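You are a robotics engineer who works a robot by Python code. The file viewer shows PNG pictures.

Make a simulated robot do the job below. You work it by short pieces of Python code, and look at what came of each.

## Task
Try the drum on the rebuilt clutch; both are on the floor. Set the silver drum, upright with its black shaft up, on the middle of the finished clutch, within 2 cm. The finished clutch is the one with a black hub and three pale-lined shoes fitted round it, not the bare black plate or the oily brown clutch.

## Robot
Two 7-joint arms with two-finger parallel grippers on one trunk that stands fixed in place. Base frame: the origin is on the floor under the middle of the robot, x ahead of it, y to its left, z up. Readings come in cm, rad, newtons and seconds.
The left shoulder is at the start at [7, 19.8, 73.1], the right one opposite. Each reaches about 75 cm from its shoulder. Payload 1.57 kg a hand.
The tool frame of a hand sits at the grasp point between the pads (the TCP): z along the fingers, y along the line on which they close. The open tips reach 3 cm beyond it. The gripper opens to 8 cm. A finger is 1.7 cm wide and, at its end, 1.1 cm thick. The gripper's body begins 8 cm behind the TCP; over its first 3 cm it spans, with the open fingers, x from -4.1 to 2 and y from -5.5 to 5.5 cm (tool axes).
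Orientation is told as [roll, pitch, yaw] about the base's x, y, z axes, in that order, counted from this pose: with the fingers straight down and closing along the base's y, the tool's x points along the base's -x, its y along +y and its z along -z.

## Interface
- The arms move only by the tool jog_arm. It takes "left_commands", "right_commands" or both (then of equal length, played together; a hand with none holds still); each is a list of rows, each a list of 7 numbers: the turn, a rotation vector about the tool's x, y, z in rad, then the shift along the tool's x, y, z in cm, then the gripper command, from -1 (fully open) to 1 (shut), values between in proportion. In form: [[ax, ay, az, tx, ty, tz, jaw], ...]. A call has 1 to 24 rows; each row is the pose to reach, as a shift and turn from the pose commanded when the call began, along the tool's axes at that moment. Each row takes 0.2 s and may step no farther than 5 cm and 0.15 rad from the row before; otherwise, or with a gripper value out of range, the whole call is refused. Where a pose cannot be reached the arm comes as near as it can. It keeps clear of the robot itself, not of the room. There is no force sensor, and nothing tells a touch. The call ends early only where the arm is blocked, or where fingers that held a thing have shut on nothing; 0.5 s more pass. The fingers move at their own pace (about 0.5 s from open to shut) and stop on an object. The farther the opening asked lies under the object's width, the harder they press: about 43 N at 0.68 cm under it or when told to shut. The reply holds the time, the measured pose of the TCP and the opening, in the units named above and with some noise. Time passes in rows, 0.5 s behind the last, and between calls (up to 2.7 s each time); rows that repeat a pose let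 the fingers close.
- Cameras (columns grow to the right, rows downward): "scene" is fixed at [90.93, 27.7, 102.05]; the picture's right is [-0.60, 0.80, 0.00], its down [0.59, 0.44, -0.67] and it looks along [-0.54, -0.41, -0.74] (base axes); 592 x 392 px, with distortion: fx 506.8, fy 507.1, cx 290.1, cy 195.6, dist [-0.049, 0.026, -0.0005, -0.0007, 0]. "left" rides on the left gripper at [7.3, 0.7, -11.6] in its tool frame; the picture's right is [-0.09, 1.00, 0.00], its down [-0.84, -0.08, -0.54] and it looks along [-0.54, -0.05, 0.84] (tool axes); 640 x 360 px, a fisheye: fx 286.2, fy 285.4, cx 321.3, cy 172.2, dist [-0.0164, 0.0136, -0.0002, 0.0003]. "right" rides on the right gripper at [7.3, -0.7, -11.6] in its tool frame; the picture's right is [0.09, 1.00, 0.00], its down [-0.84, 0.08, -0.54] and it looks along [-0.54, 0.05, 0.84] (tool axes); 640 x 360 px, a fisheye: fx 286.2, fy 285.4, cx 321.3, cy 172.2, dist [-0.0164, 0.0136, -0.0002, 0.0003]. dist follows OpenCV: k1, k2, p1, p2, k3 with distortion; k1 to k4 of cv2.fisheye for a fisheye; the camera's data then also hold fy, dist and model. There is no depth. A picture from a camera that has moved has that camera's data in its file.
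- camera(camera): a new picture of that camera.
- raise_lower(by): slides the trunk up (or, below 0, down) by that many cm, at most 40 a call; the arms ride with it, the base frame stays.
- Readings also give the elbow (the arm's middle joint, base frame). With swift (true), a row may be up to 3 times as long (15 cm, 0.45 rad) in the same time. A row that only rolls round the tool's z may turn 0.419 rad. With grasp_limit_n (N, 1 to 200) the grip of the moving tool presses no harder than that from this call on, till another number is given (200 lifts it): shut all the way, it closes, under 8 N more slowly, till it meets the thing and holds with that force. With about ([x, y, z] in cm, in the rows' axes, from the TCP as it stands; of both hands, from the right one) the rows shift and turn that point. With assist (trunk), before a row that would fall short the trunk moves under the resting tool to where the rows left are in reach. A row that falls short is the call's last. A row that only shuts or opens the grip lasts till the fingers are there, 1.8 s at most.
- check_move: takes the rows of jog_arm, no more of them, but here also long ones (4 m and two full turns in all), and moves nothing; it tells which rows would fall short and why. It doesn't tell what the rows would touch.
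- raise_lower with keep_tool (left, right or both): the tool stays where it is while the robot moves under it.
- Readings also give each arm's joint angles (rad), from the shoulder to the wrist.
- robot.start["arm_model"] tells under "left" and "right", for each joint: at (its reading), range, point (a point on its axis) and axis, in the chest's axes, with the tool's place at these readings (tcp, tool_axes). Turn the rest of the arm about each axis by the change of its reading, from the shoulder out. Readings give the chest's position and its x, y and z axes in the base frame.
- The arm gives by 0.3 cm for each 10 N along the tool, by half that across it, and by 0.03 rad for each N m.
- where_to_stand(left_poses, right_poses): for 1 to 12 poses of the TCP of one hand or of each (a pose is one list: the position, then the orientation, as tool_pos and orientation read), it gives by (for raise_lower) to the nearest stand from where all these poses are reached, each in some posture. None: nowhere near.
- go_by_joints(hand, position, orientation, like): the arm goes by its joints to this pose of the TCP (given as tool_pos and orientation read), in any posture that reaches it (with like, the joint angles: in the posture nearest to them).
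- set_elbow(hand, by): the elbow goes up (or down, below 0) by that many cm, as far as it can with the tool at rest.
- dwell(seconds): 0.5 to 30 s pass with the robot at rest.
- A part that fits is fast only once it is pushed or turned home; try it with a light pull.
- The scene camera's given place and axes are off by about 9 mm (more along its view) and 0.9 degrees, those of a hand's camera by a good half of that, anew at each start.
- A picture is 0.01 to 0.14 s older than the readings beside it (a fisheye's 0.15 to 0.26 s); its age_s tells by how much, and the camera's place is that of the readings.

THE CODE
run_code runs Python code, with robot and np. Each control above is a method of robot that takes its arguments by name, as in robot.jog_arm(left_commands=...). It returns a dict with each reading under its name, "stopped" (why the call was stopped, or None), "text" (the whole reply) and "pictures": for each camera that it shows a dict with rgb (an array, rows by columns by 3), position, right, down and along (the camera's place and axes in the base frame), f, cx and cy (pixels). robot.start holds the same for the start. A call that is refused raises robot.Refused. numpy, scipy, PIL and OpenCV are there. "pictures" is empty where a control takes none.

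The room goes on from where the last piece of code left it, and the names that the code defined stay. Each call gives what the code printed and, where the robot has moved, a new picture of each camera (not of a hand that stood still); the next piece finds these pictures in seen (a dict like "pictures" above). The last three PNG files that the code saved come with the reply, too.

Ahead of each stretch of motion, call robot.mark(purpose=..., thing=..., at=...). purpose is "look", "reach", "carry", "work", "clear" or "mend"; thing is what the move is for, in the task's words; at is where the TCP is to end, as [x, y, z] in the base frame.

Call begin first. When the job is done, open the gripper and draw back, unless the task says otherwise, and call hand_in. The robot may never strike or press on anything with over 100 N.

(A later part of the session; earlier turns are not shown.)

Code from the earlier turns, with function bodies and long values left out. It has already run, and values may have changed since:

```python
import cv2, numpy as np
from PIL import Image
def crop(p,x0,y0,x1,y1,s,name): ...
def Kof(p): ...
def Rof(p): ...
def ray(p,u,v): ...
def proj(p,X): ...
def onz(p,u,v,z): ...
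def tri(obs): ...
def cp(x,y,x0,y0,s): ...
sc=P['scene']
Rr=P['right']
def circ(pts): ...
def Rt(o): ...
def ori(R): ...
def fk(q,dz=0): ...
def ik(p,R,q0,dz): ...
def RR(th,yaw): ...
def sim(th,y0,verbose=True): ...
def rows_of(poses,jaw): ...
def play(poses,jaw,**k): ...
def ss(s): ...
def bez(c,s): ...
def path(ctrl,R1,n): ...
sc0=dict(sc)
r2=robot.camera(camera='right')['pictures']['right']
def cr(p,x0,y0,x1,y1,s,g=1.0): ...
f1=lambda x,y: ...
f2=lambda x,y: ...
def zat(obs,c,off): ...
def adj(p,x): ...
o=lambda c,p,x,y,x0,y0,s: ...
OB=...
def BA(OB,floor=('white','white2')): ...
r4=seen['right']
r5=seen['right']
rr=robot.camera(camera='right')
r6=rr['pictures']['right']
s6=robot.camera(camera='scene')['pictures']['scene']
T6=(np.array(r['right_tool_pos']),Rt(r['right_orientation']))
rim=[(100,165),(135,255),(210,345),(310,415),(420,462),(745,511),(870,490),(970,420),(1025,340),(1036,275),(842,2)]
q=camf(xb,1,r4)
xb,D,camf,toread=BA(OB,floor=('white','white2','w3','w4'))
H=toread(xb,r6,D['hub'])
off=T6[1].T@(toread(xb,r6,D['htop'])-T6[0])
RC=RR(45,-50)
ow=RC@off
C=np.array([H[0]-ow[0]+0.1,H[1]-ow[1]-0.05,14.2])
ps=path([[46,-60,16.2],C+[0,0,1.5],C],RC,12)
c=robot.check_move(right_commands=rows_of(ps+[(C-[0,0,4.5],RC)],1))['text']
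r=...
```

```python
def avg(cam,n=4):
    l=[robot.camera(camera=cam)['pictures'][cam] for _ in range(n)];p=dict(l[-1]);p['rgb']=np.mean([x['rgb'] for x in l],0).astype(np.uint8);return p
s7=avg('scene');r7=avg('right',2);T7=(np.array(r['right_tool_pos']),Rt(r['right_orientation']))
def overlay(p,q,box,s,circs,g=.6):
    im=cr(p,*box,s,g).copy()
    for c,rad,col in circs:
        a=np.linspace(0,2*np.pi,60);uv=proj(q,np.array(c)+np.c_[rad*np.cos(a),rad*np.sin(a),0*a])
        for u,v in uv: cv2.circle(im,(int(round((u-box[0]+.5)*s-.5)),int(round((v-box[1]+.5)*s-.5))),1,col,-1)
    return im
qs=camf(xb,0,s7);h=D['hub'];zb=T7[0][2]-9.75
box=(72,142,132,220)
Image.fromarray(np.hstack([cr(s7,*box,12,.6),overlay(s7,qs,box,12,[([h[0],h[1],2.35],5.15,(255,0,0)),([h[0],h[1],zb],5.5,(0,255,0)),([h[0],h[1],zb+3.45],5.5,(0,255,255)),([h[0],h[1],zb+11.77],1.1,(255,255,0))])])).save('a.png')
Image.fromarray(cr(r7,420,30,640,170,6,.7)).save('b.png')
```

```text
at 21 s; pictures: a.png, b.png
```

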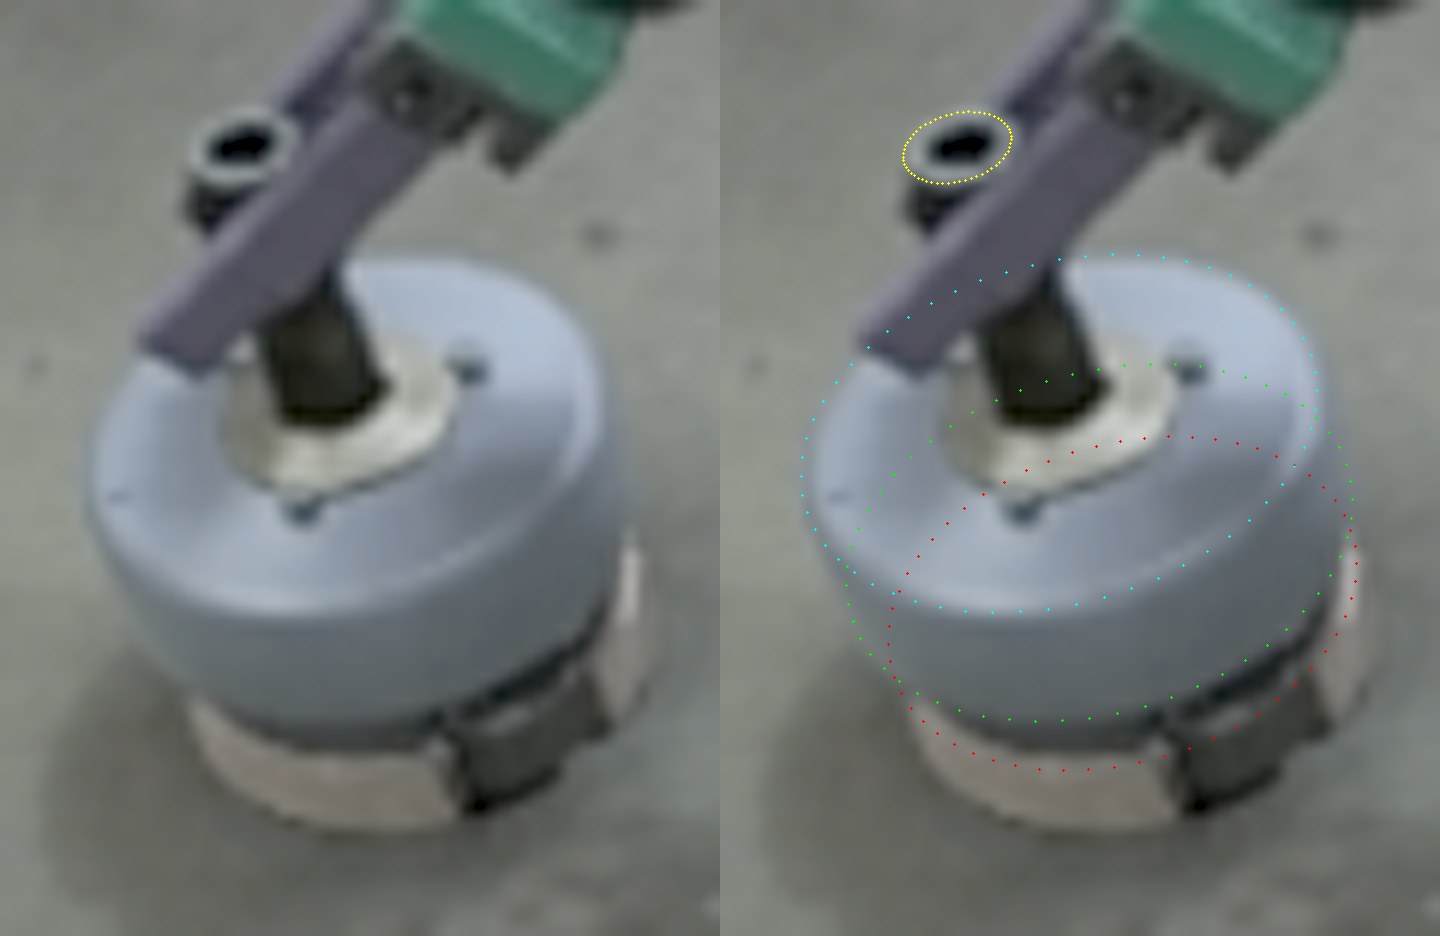

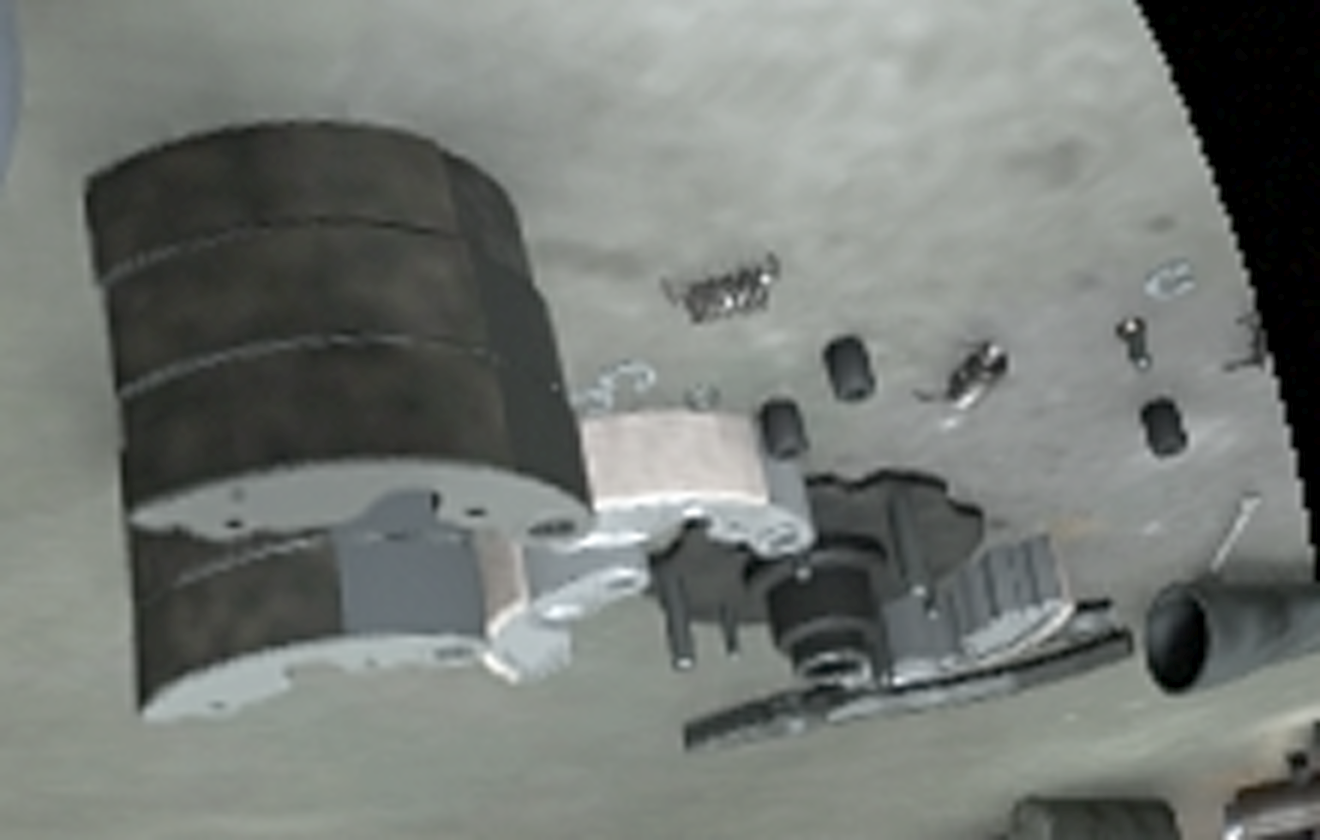

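```python
C1=np.array([C[0]+0.03,C[1]-0.02,12.5])
robot.mark(purpose='carry',thing='silver drum onto the finished clutch',at=C1.tolist())
r=play(path([C1],RC,5),1)
def look():
    s=avg('scene',3);zb=r['right_tool_pos'][2]-9.75
    Image.fromarray(np.hstack([cr(s,*box,12,.6),overlay(s,qs,box,12,[([h[0],h[1],0.3],5.15,(255,0,0)),([h[0],h[1],zb],5.5,(0,255,0)),([h[0],h[1],zb+3.45],5.5,(0,255,255)),([h[0],h[1],zb+11.77],1.1,(255,255,0))])])).save('a.png')
    return s
s8=look()
```

```text
t: 22.8
left_tool_pos: [49.14, 30.47, 16.42]
left_orientation: [0.002, 0.004, -0.001]
left_grip_width: 8.02
left_joint angles: [0.918, 0.965, -0.908, 1.691, 1.229, -1.705, 0.581]
left_elbow: [21.01, 39.16, 34.89]
right_tool_pos: [46.07, -66.56, 12.49]
right_orientation: [-0.001, -0.782, -0.869]
right_grip_width: 2.88
right_joint angles: [0.072, 1.058, -0.105, 1.241, 0.478, -0.812, 0.925]
right_elbow: [10.53, -41.64, 30.96]
right joints allow a turn about the tool's z of: [3.665, -4.363]
trunk travel left (down, up): [-0.4, 93.6]
chest position: [0.12, -0.01, 42.97]
chest axes: [[1.0, 0.0, -0.0033], [0.0, 1.0, 0.0021], [0.0033, -0.0021, 1.0]]
at 23 s; pictures: scene, right, a.png
```

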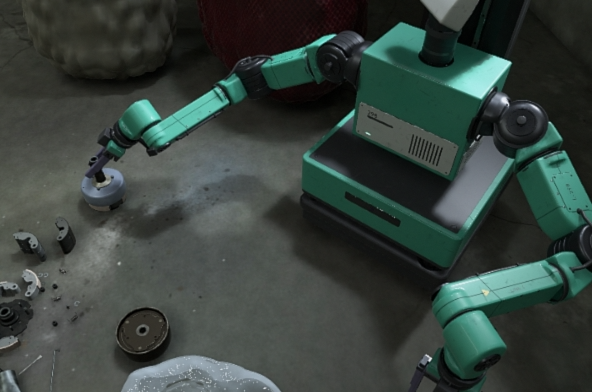

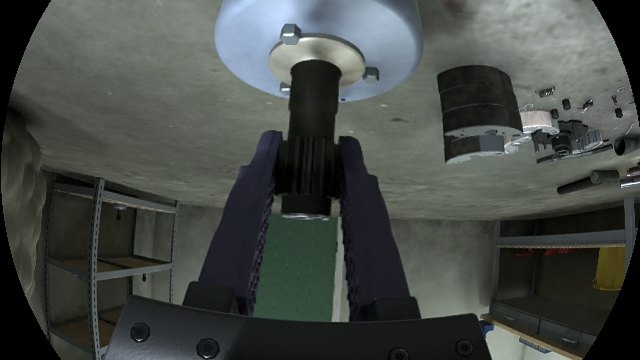

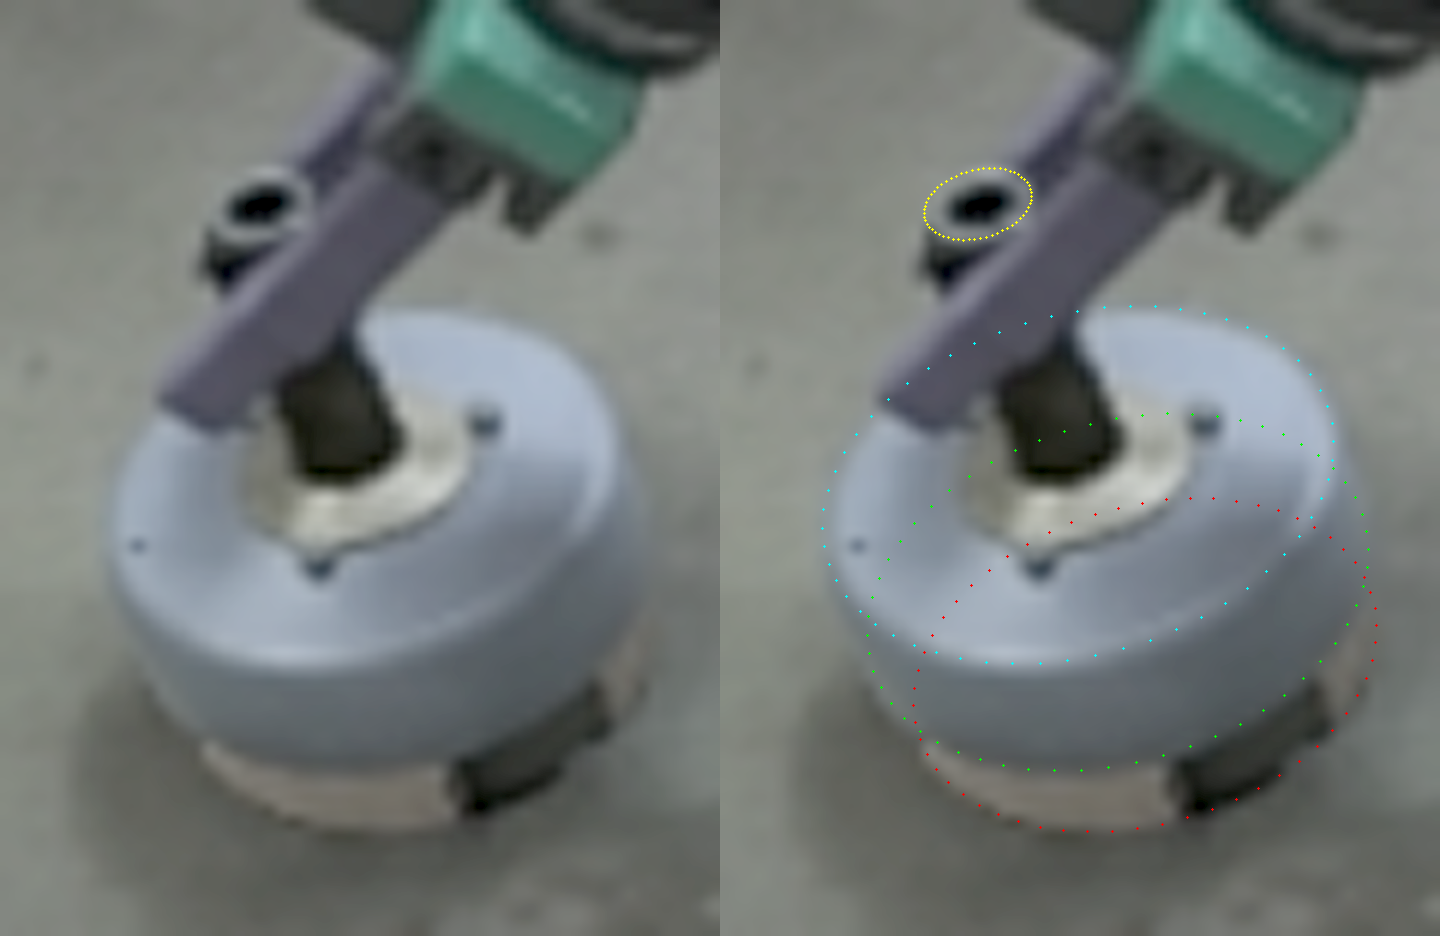

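```python
r8=seen['right']
C2=np.array([C1[0],C1[1],11.7])
robot.mark(purpose='carry',thing='silver drum onto the finished clutch',at=C2.tolist())
r=play(path([C2],RC,4),1);s9=look()
```

```text
t: 23.8
left_tool_pos: [49.13, 30.48, 16.41]
left_orientation: [0.0, 0.004, -0.001]
left_grip_width: 8.02
left_joint angles: [0.916, 0.965, -0.908, 1.689, 1.229, -1.705, 0.581]
left_elbow: [21.01, 39.16, 34.89]
right_tool_pos: [46.15, -66.7, 12.34]
right_orientation: [0.0, -0.785, -0.87]
right_grip_width: 2.88
right_joint angles: [0.079, 1.049, -0.11, 1.229, 0.473, -0.803, 0.923]
right_elbow: [10.95, -41.35, 30.58]
right joints allow a turn about the tool's z of: [3.665, -4.363]
trunk travel left (down, up): [-0.4, 93.6]
chest position: [0.08, 0.06, 42.99]
chest axes: [[1.0, 0.0, -0.0019], [0.0, 1.0, 0.0002], [0.0019, -0.0002, 1.0]]
at 24 s; pictures: scene, a.png
```

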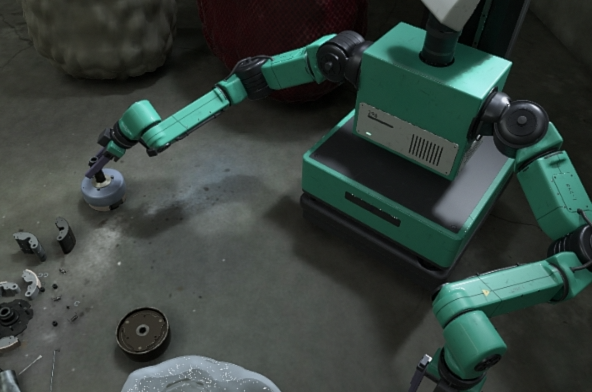

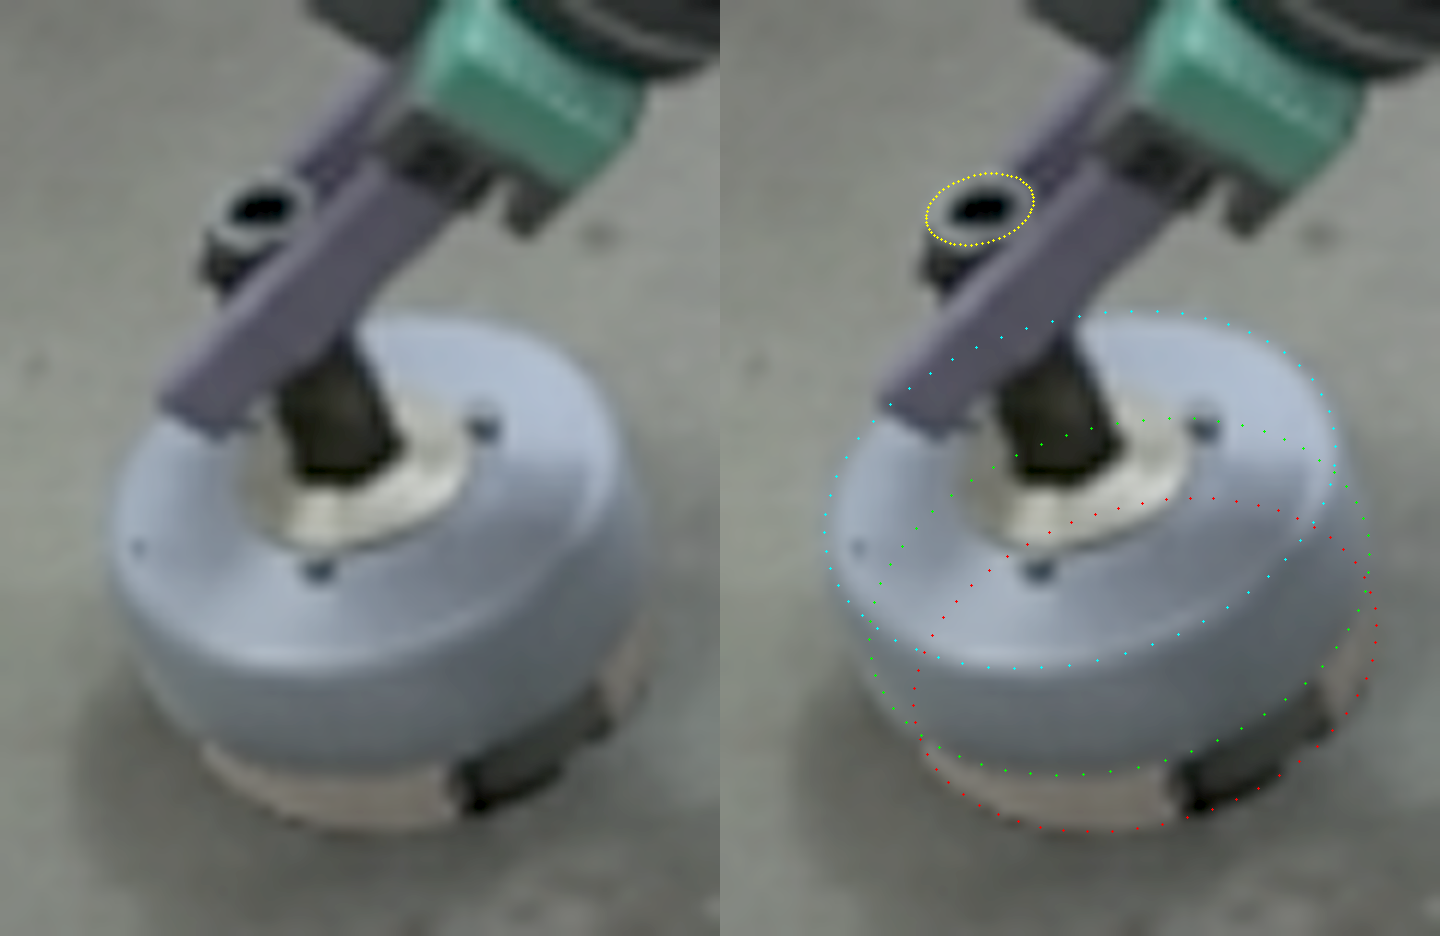

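```python
r9=avg('right',3)
def shift(a,b,x0,y0,x1,y1):
    A=cv2.cvtColor(a['rgb'],cv2.COLOR_RGB2GRAY).astype(np.float32);B=cv2.cvtColor(b['rgb'],cv2.COLOR_RGB2GRAY).astype(np.float32)
    w=np.array([[1,0,x0],[0,1,y0]],np.float32)
    cc,w=cv2.findTransformECC(A[y0:y1,x0:x1],B,w,cv2.MOTION_TRANSLATION,(3,100,1e-6),None,1);return np.round(w[:,2]-[x0,y0],2),round(cc,3)
for nm,a,b in (('5->7',r5,r7),('7->8',r7,r8),('8->9',r8,r9)):
    print(nm,'boltA',shift(a,b,275,18,308,48),'boltC',shift(a,b,358,60,386,86),'top',shift(a,b,284,205,328,219),'ftip',shift(a,b,258,128,280,150))
Image.fromarray(np.hstack([cr(r8,200,0,440,240,3,.6),cr(r9,200,0,440,240,3,.6)])).save('a.png')
# drum's outer radius from silhouettes
for p,ctr,pts,nm in ((r2,D['top'],[cp(180,195,200,0,6),cp(822,230,200,0,6)],'r2'),(r4,D['top'],[cp(100,50,200,0,4),cp(897,50,200,0,4)],'r4')):
    q=camf(xb,1,p);out=[]
    for uv in pts:
        o_,d=ray(q,*uv);d2=d[:2]/np.linalg.norm(d[:2]);v=ctr[:2]-o_[:2];out.append(d2[0]*v[1]-d2[1]*v[0])
    print(nm,out)
```

```text
5->7 boltA (array([0.26, 0.08]), 0.817) boltC (array([0.54, 0.14]), 0.904) top (array([-0.03, -0.33]), 0.88) ftip (array([-0.68,  0.29]), 0.8)
7->8 boltA (array([-0.02, -0.05]), 0.998) boltC (array([-0.01, -0.11]), 0.996) top (array([-0.04, -0.02]), 0.999) ftip (array([0.01, 0.04]), 0.996)
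8->9 boltA (array([ 0.02, -0.05]), 0.998) boltC (array([ 0.05, -0.02]), 0.998) top (array([-0.14, -0.02]), 0.998) ftip (array([ 0.01, -0.  ]), 0.999)
r2 [np.float64(5.4972112348635385), np.float64(-5.687461472891374)]
r4 [np.float64(5.696416845269848), np.float64(-5.693948408148022)]
at 24 s; pictures: a.png
```

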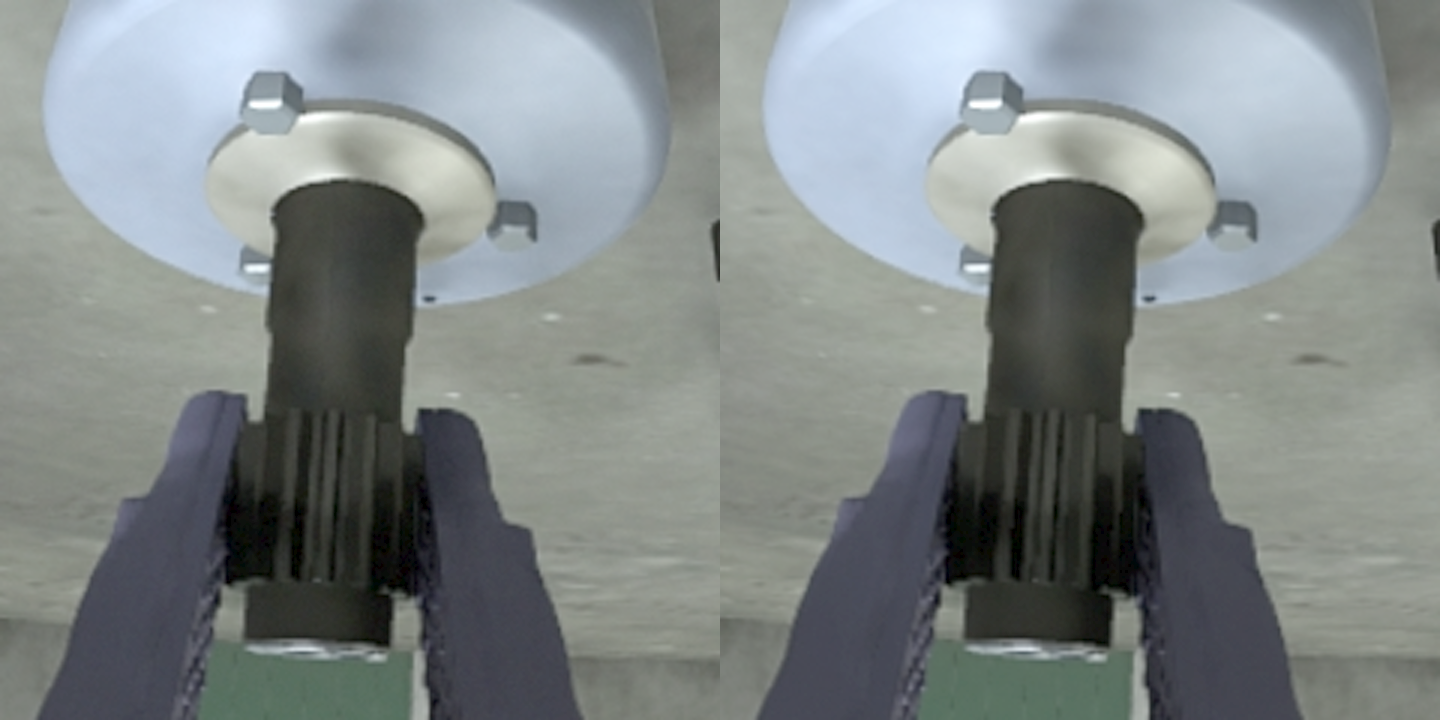

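```python
C3=np.array([C2[0],C2[1]-0.05,12.3])
robot.mark(purpose='clear',thing='silver drum',at=C3.tolist())
r=play([(C3,RC)]*4,[1,0.2,-0.3,-1]);s10=look();r10=avg('right',2)
```

```text
t: 25.7
left_tool_pos: [49.14, 30.46, 16.41]
left_orientation: [0.0, 0.004, -0.001]
left_grip_width: 8.02
left_joint angles: [0.918, 0.965, -0.908, 1.689, 1.229, -1.705, 0.581]
left_elbow: [21.01, 39.16, 34.89]
right_tool_pos: [46.16, -66.57, 12.3]
right_orientation: [0.005, -0.788, -0.871]
right_grip_width: 7.97
right_joint angles: [0.065, 1.051, -0.099, 1.234, 0.469, -0.798, 0.929]
right_elbow: [10.54, -41.37, 30.65]
right joints allow a turn about the tool's z of: [3.665, -4.363]
trunk travel left (down, up): [-0.4, 93.6]
chest position: [0.09, 0.04, 42.97]
chest axes: [[1.0, 0.0, -0.0023], [0.0, 1.0, 0.0007], [0.0023, -0.0007, 1.0]]
at 26 s; pictures: scene, right, a.png
```

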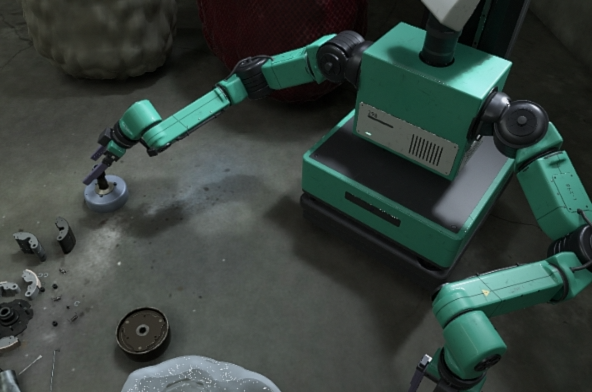

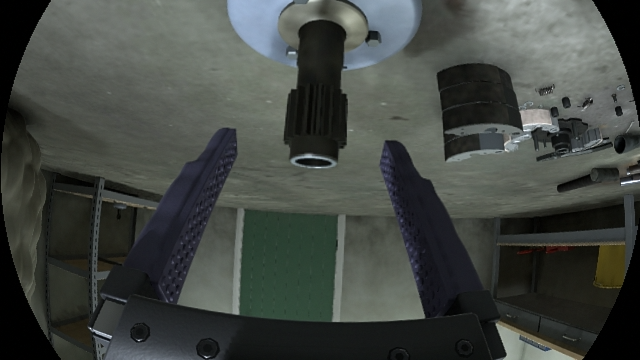

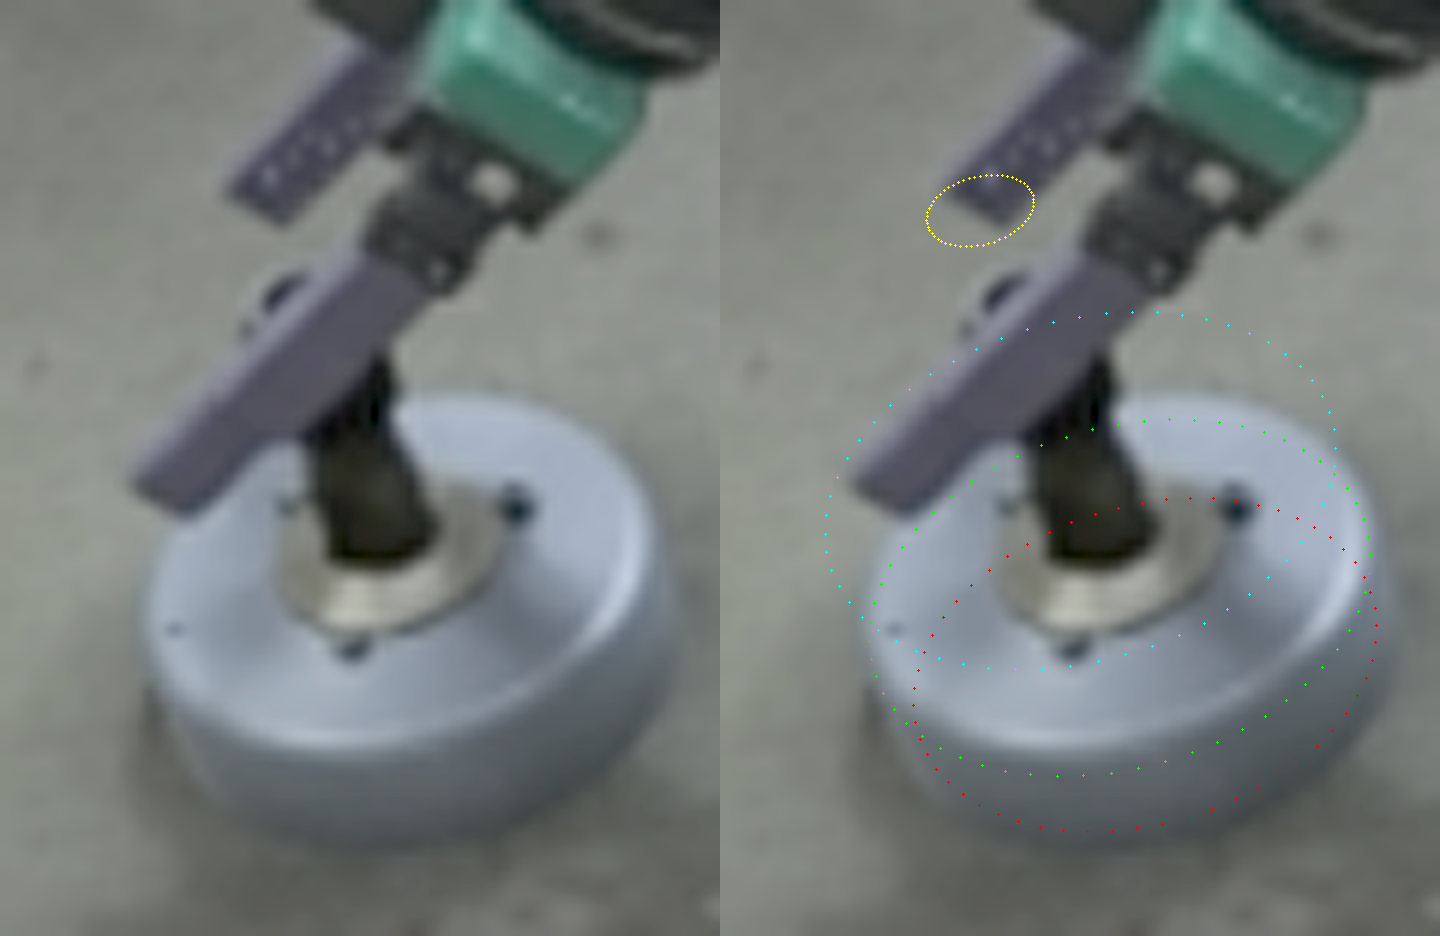

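```python
E=C3-RC[:,2]*11+[0,0,3]
ps=path([E],RC,8);c=robot.check_move(right_commands=rows_of(ps,-1))['text'];print(c)
if 'every row' in c:
    robot.mark(purpose='clear',thing='silver drum',at=E.tolist())
    r=play(ps,-1)
s11=avg('scene',3);zb=0.05
Image.fromarray(np.hstack([cr(s11,*box,12,.6),overlay(s11,qs,box,12,[([h[0],h[1],zb],5.7,(0,255,0)),([h[0],h[1],zb+3.45],5.5,(0,255,255)),([h[0],h[1],zb+11.77],1.1,(255,255,0))])])).save('a.png')
q=adj(r10,xb[6:12]);print('shaft top',onz(q,313.5,160.5,11.8),'clutch hub',H)
```

```text
every row is in reach
t: 27.8
left_tool_pos: [49.14, 30.47, 16.4]
left_orientation: [0.0, 0.004, -0.001]
left_grip_width: 8.02
left_joint angles: [0.916, 0.965, -0.909, 1.689, 1.227, -1.705, 0.579]
left_elbow: [21.01, 39.16, 34.89]
right_tool_pos: [40.96, -60.85, 23.21]
right_orientation: [0.003, -0.788, -0.874]
right_grip_width: 7.97
right_joint angles: [-0.475, 1.007, 0.569, 1.885, 0.496, -1.22, 0.918]
right_elbow: [3.43, -41.64, 31.4]
right joints allow a turn about the tool's z of: [2.967, -4.189]
trunk travel left (down, up): [-0.4, 93.6]
chest position: [0.08, 0.05, 43.02]
chest axes: [[1.0, 0.0, -0.002], [0.0, 1.0, 0.0005], [0.002, -0.0005, 1.0]]
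shaft top [ 45.424 -65.61   11.8  ] clutch hub [ 46.141 -66.385   3.11 ]
at 28 s; pictures: scene, right, a.png
```

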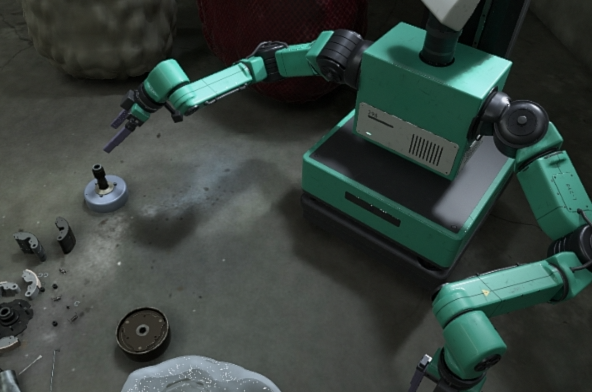

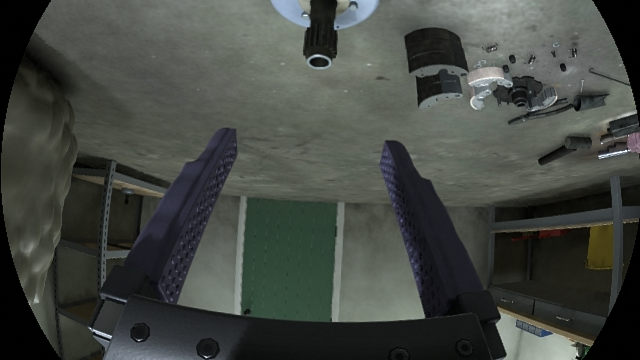

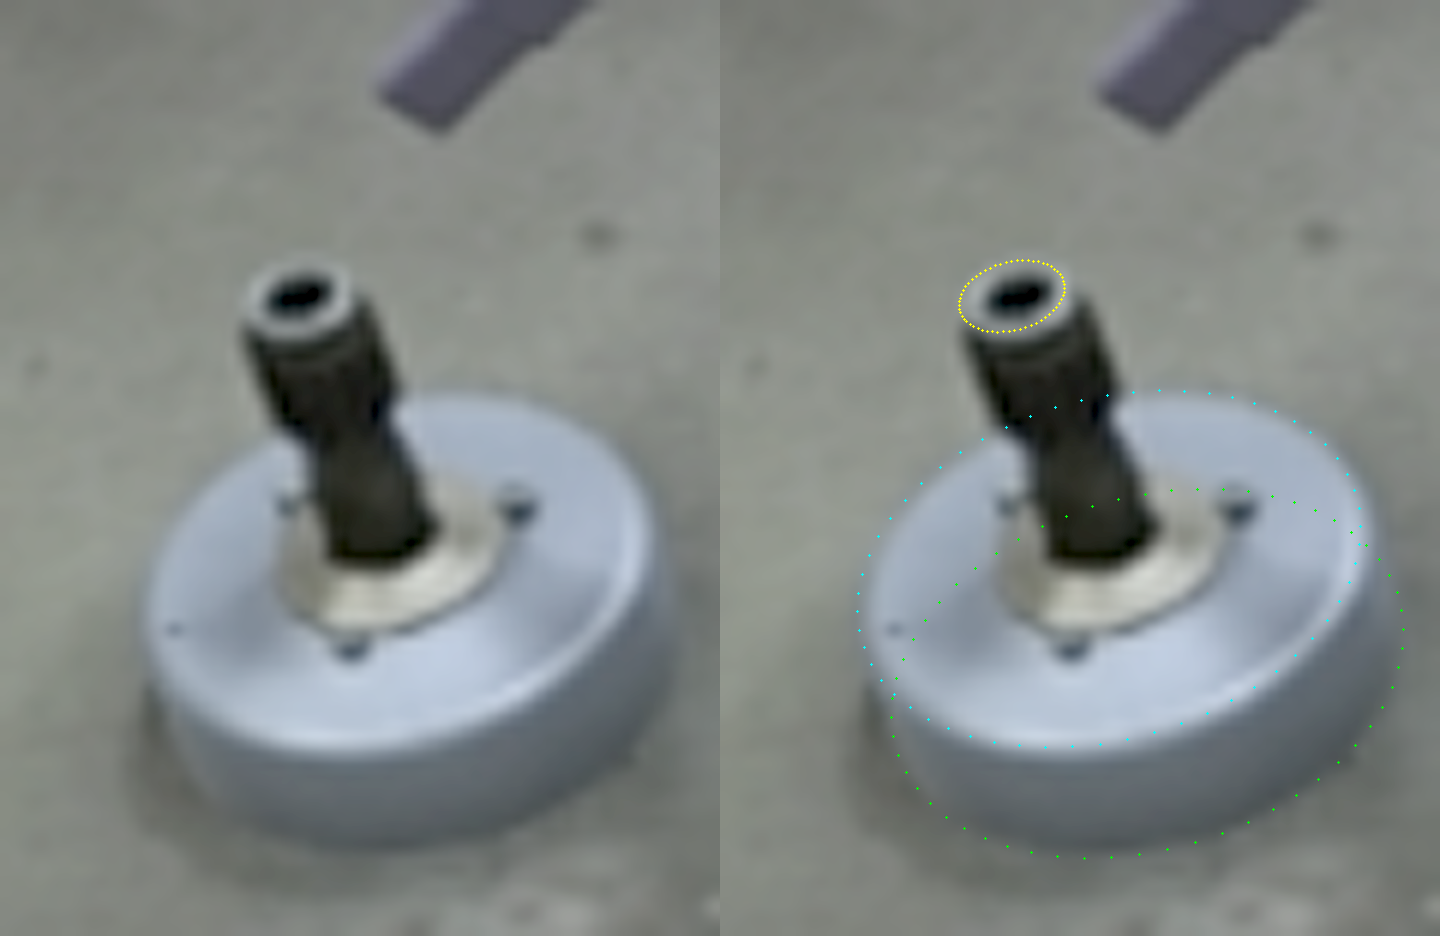

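```python
r11=seen['right']
X=tri([(qs,*cp(299,296,72,142,12)),(adj(r10,xb[6:12]),313.5,160.5),(adj(r11,xb[6:12]),319,61)]);print(X,'offset',X[0][:2]-D['hub'][:2],'rise',X[0][2]-D['top'][2])
b=[onz(qs,*cp(x,y,72,142,12),4.3+X[0][2]-D['top'][2]) for x,y in((284,492),(514,494),(347,636))];print('bolt ring centre',np.mean(b,0))
Image.fromarray(np.hstack([cr(sc0,0,150,320,392,2),cr(s11,0,150,320,392,2)])).save('a.png')
```

```text
(array([ 45.995, -66.242,  11.692]), [np.float64(0.07140334801027344), np.float64(0.10696129044727692), np.float64(0.08806731888658963)]) offset [-0.081  0.09 ] rise -0.056030074221185444
bolt ring centre [ 46.065 -66.338   4.244]
at 28 s; pictures: a.png
```

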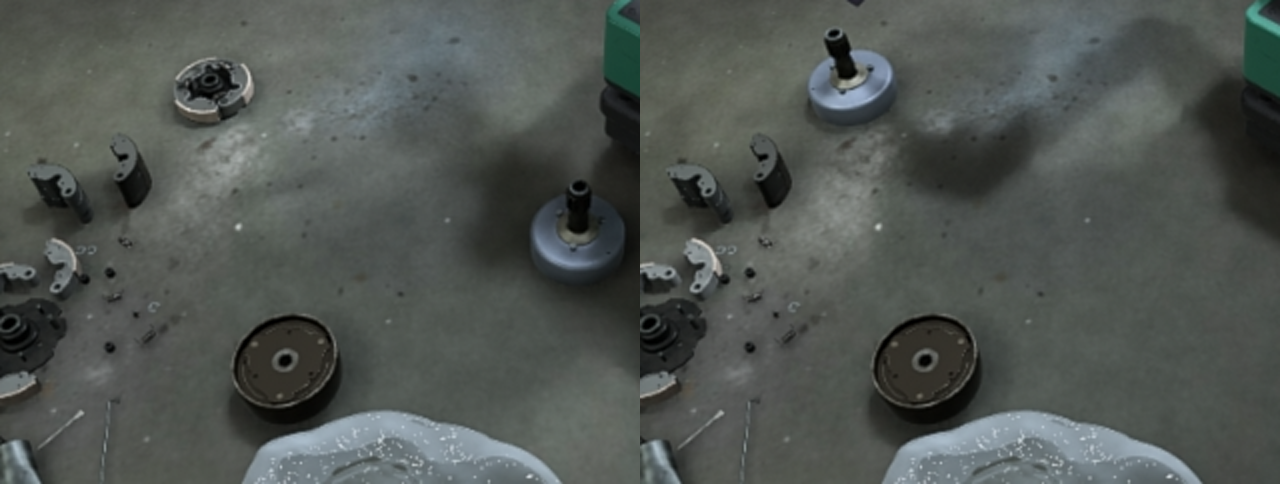

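Request:
hand_in()

```text
Handed in.
```

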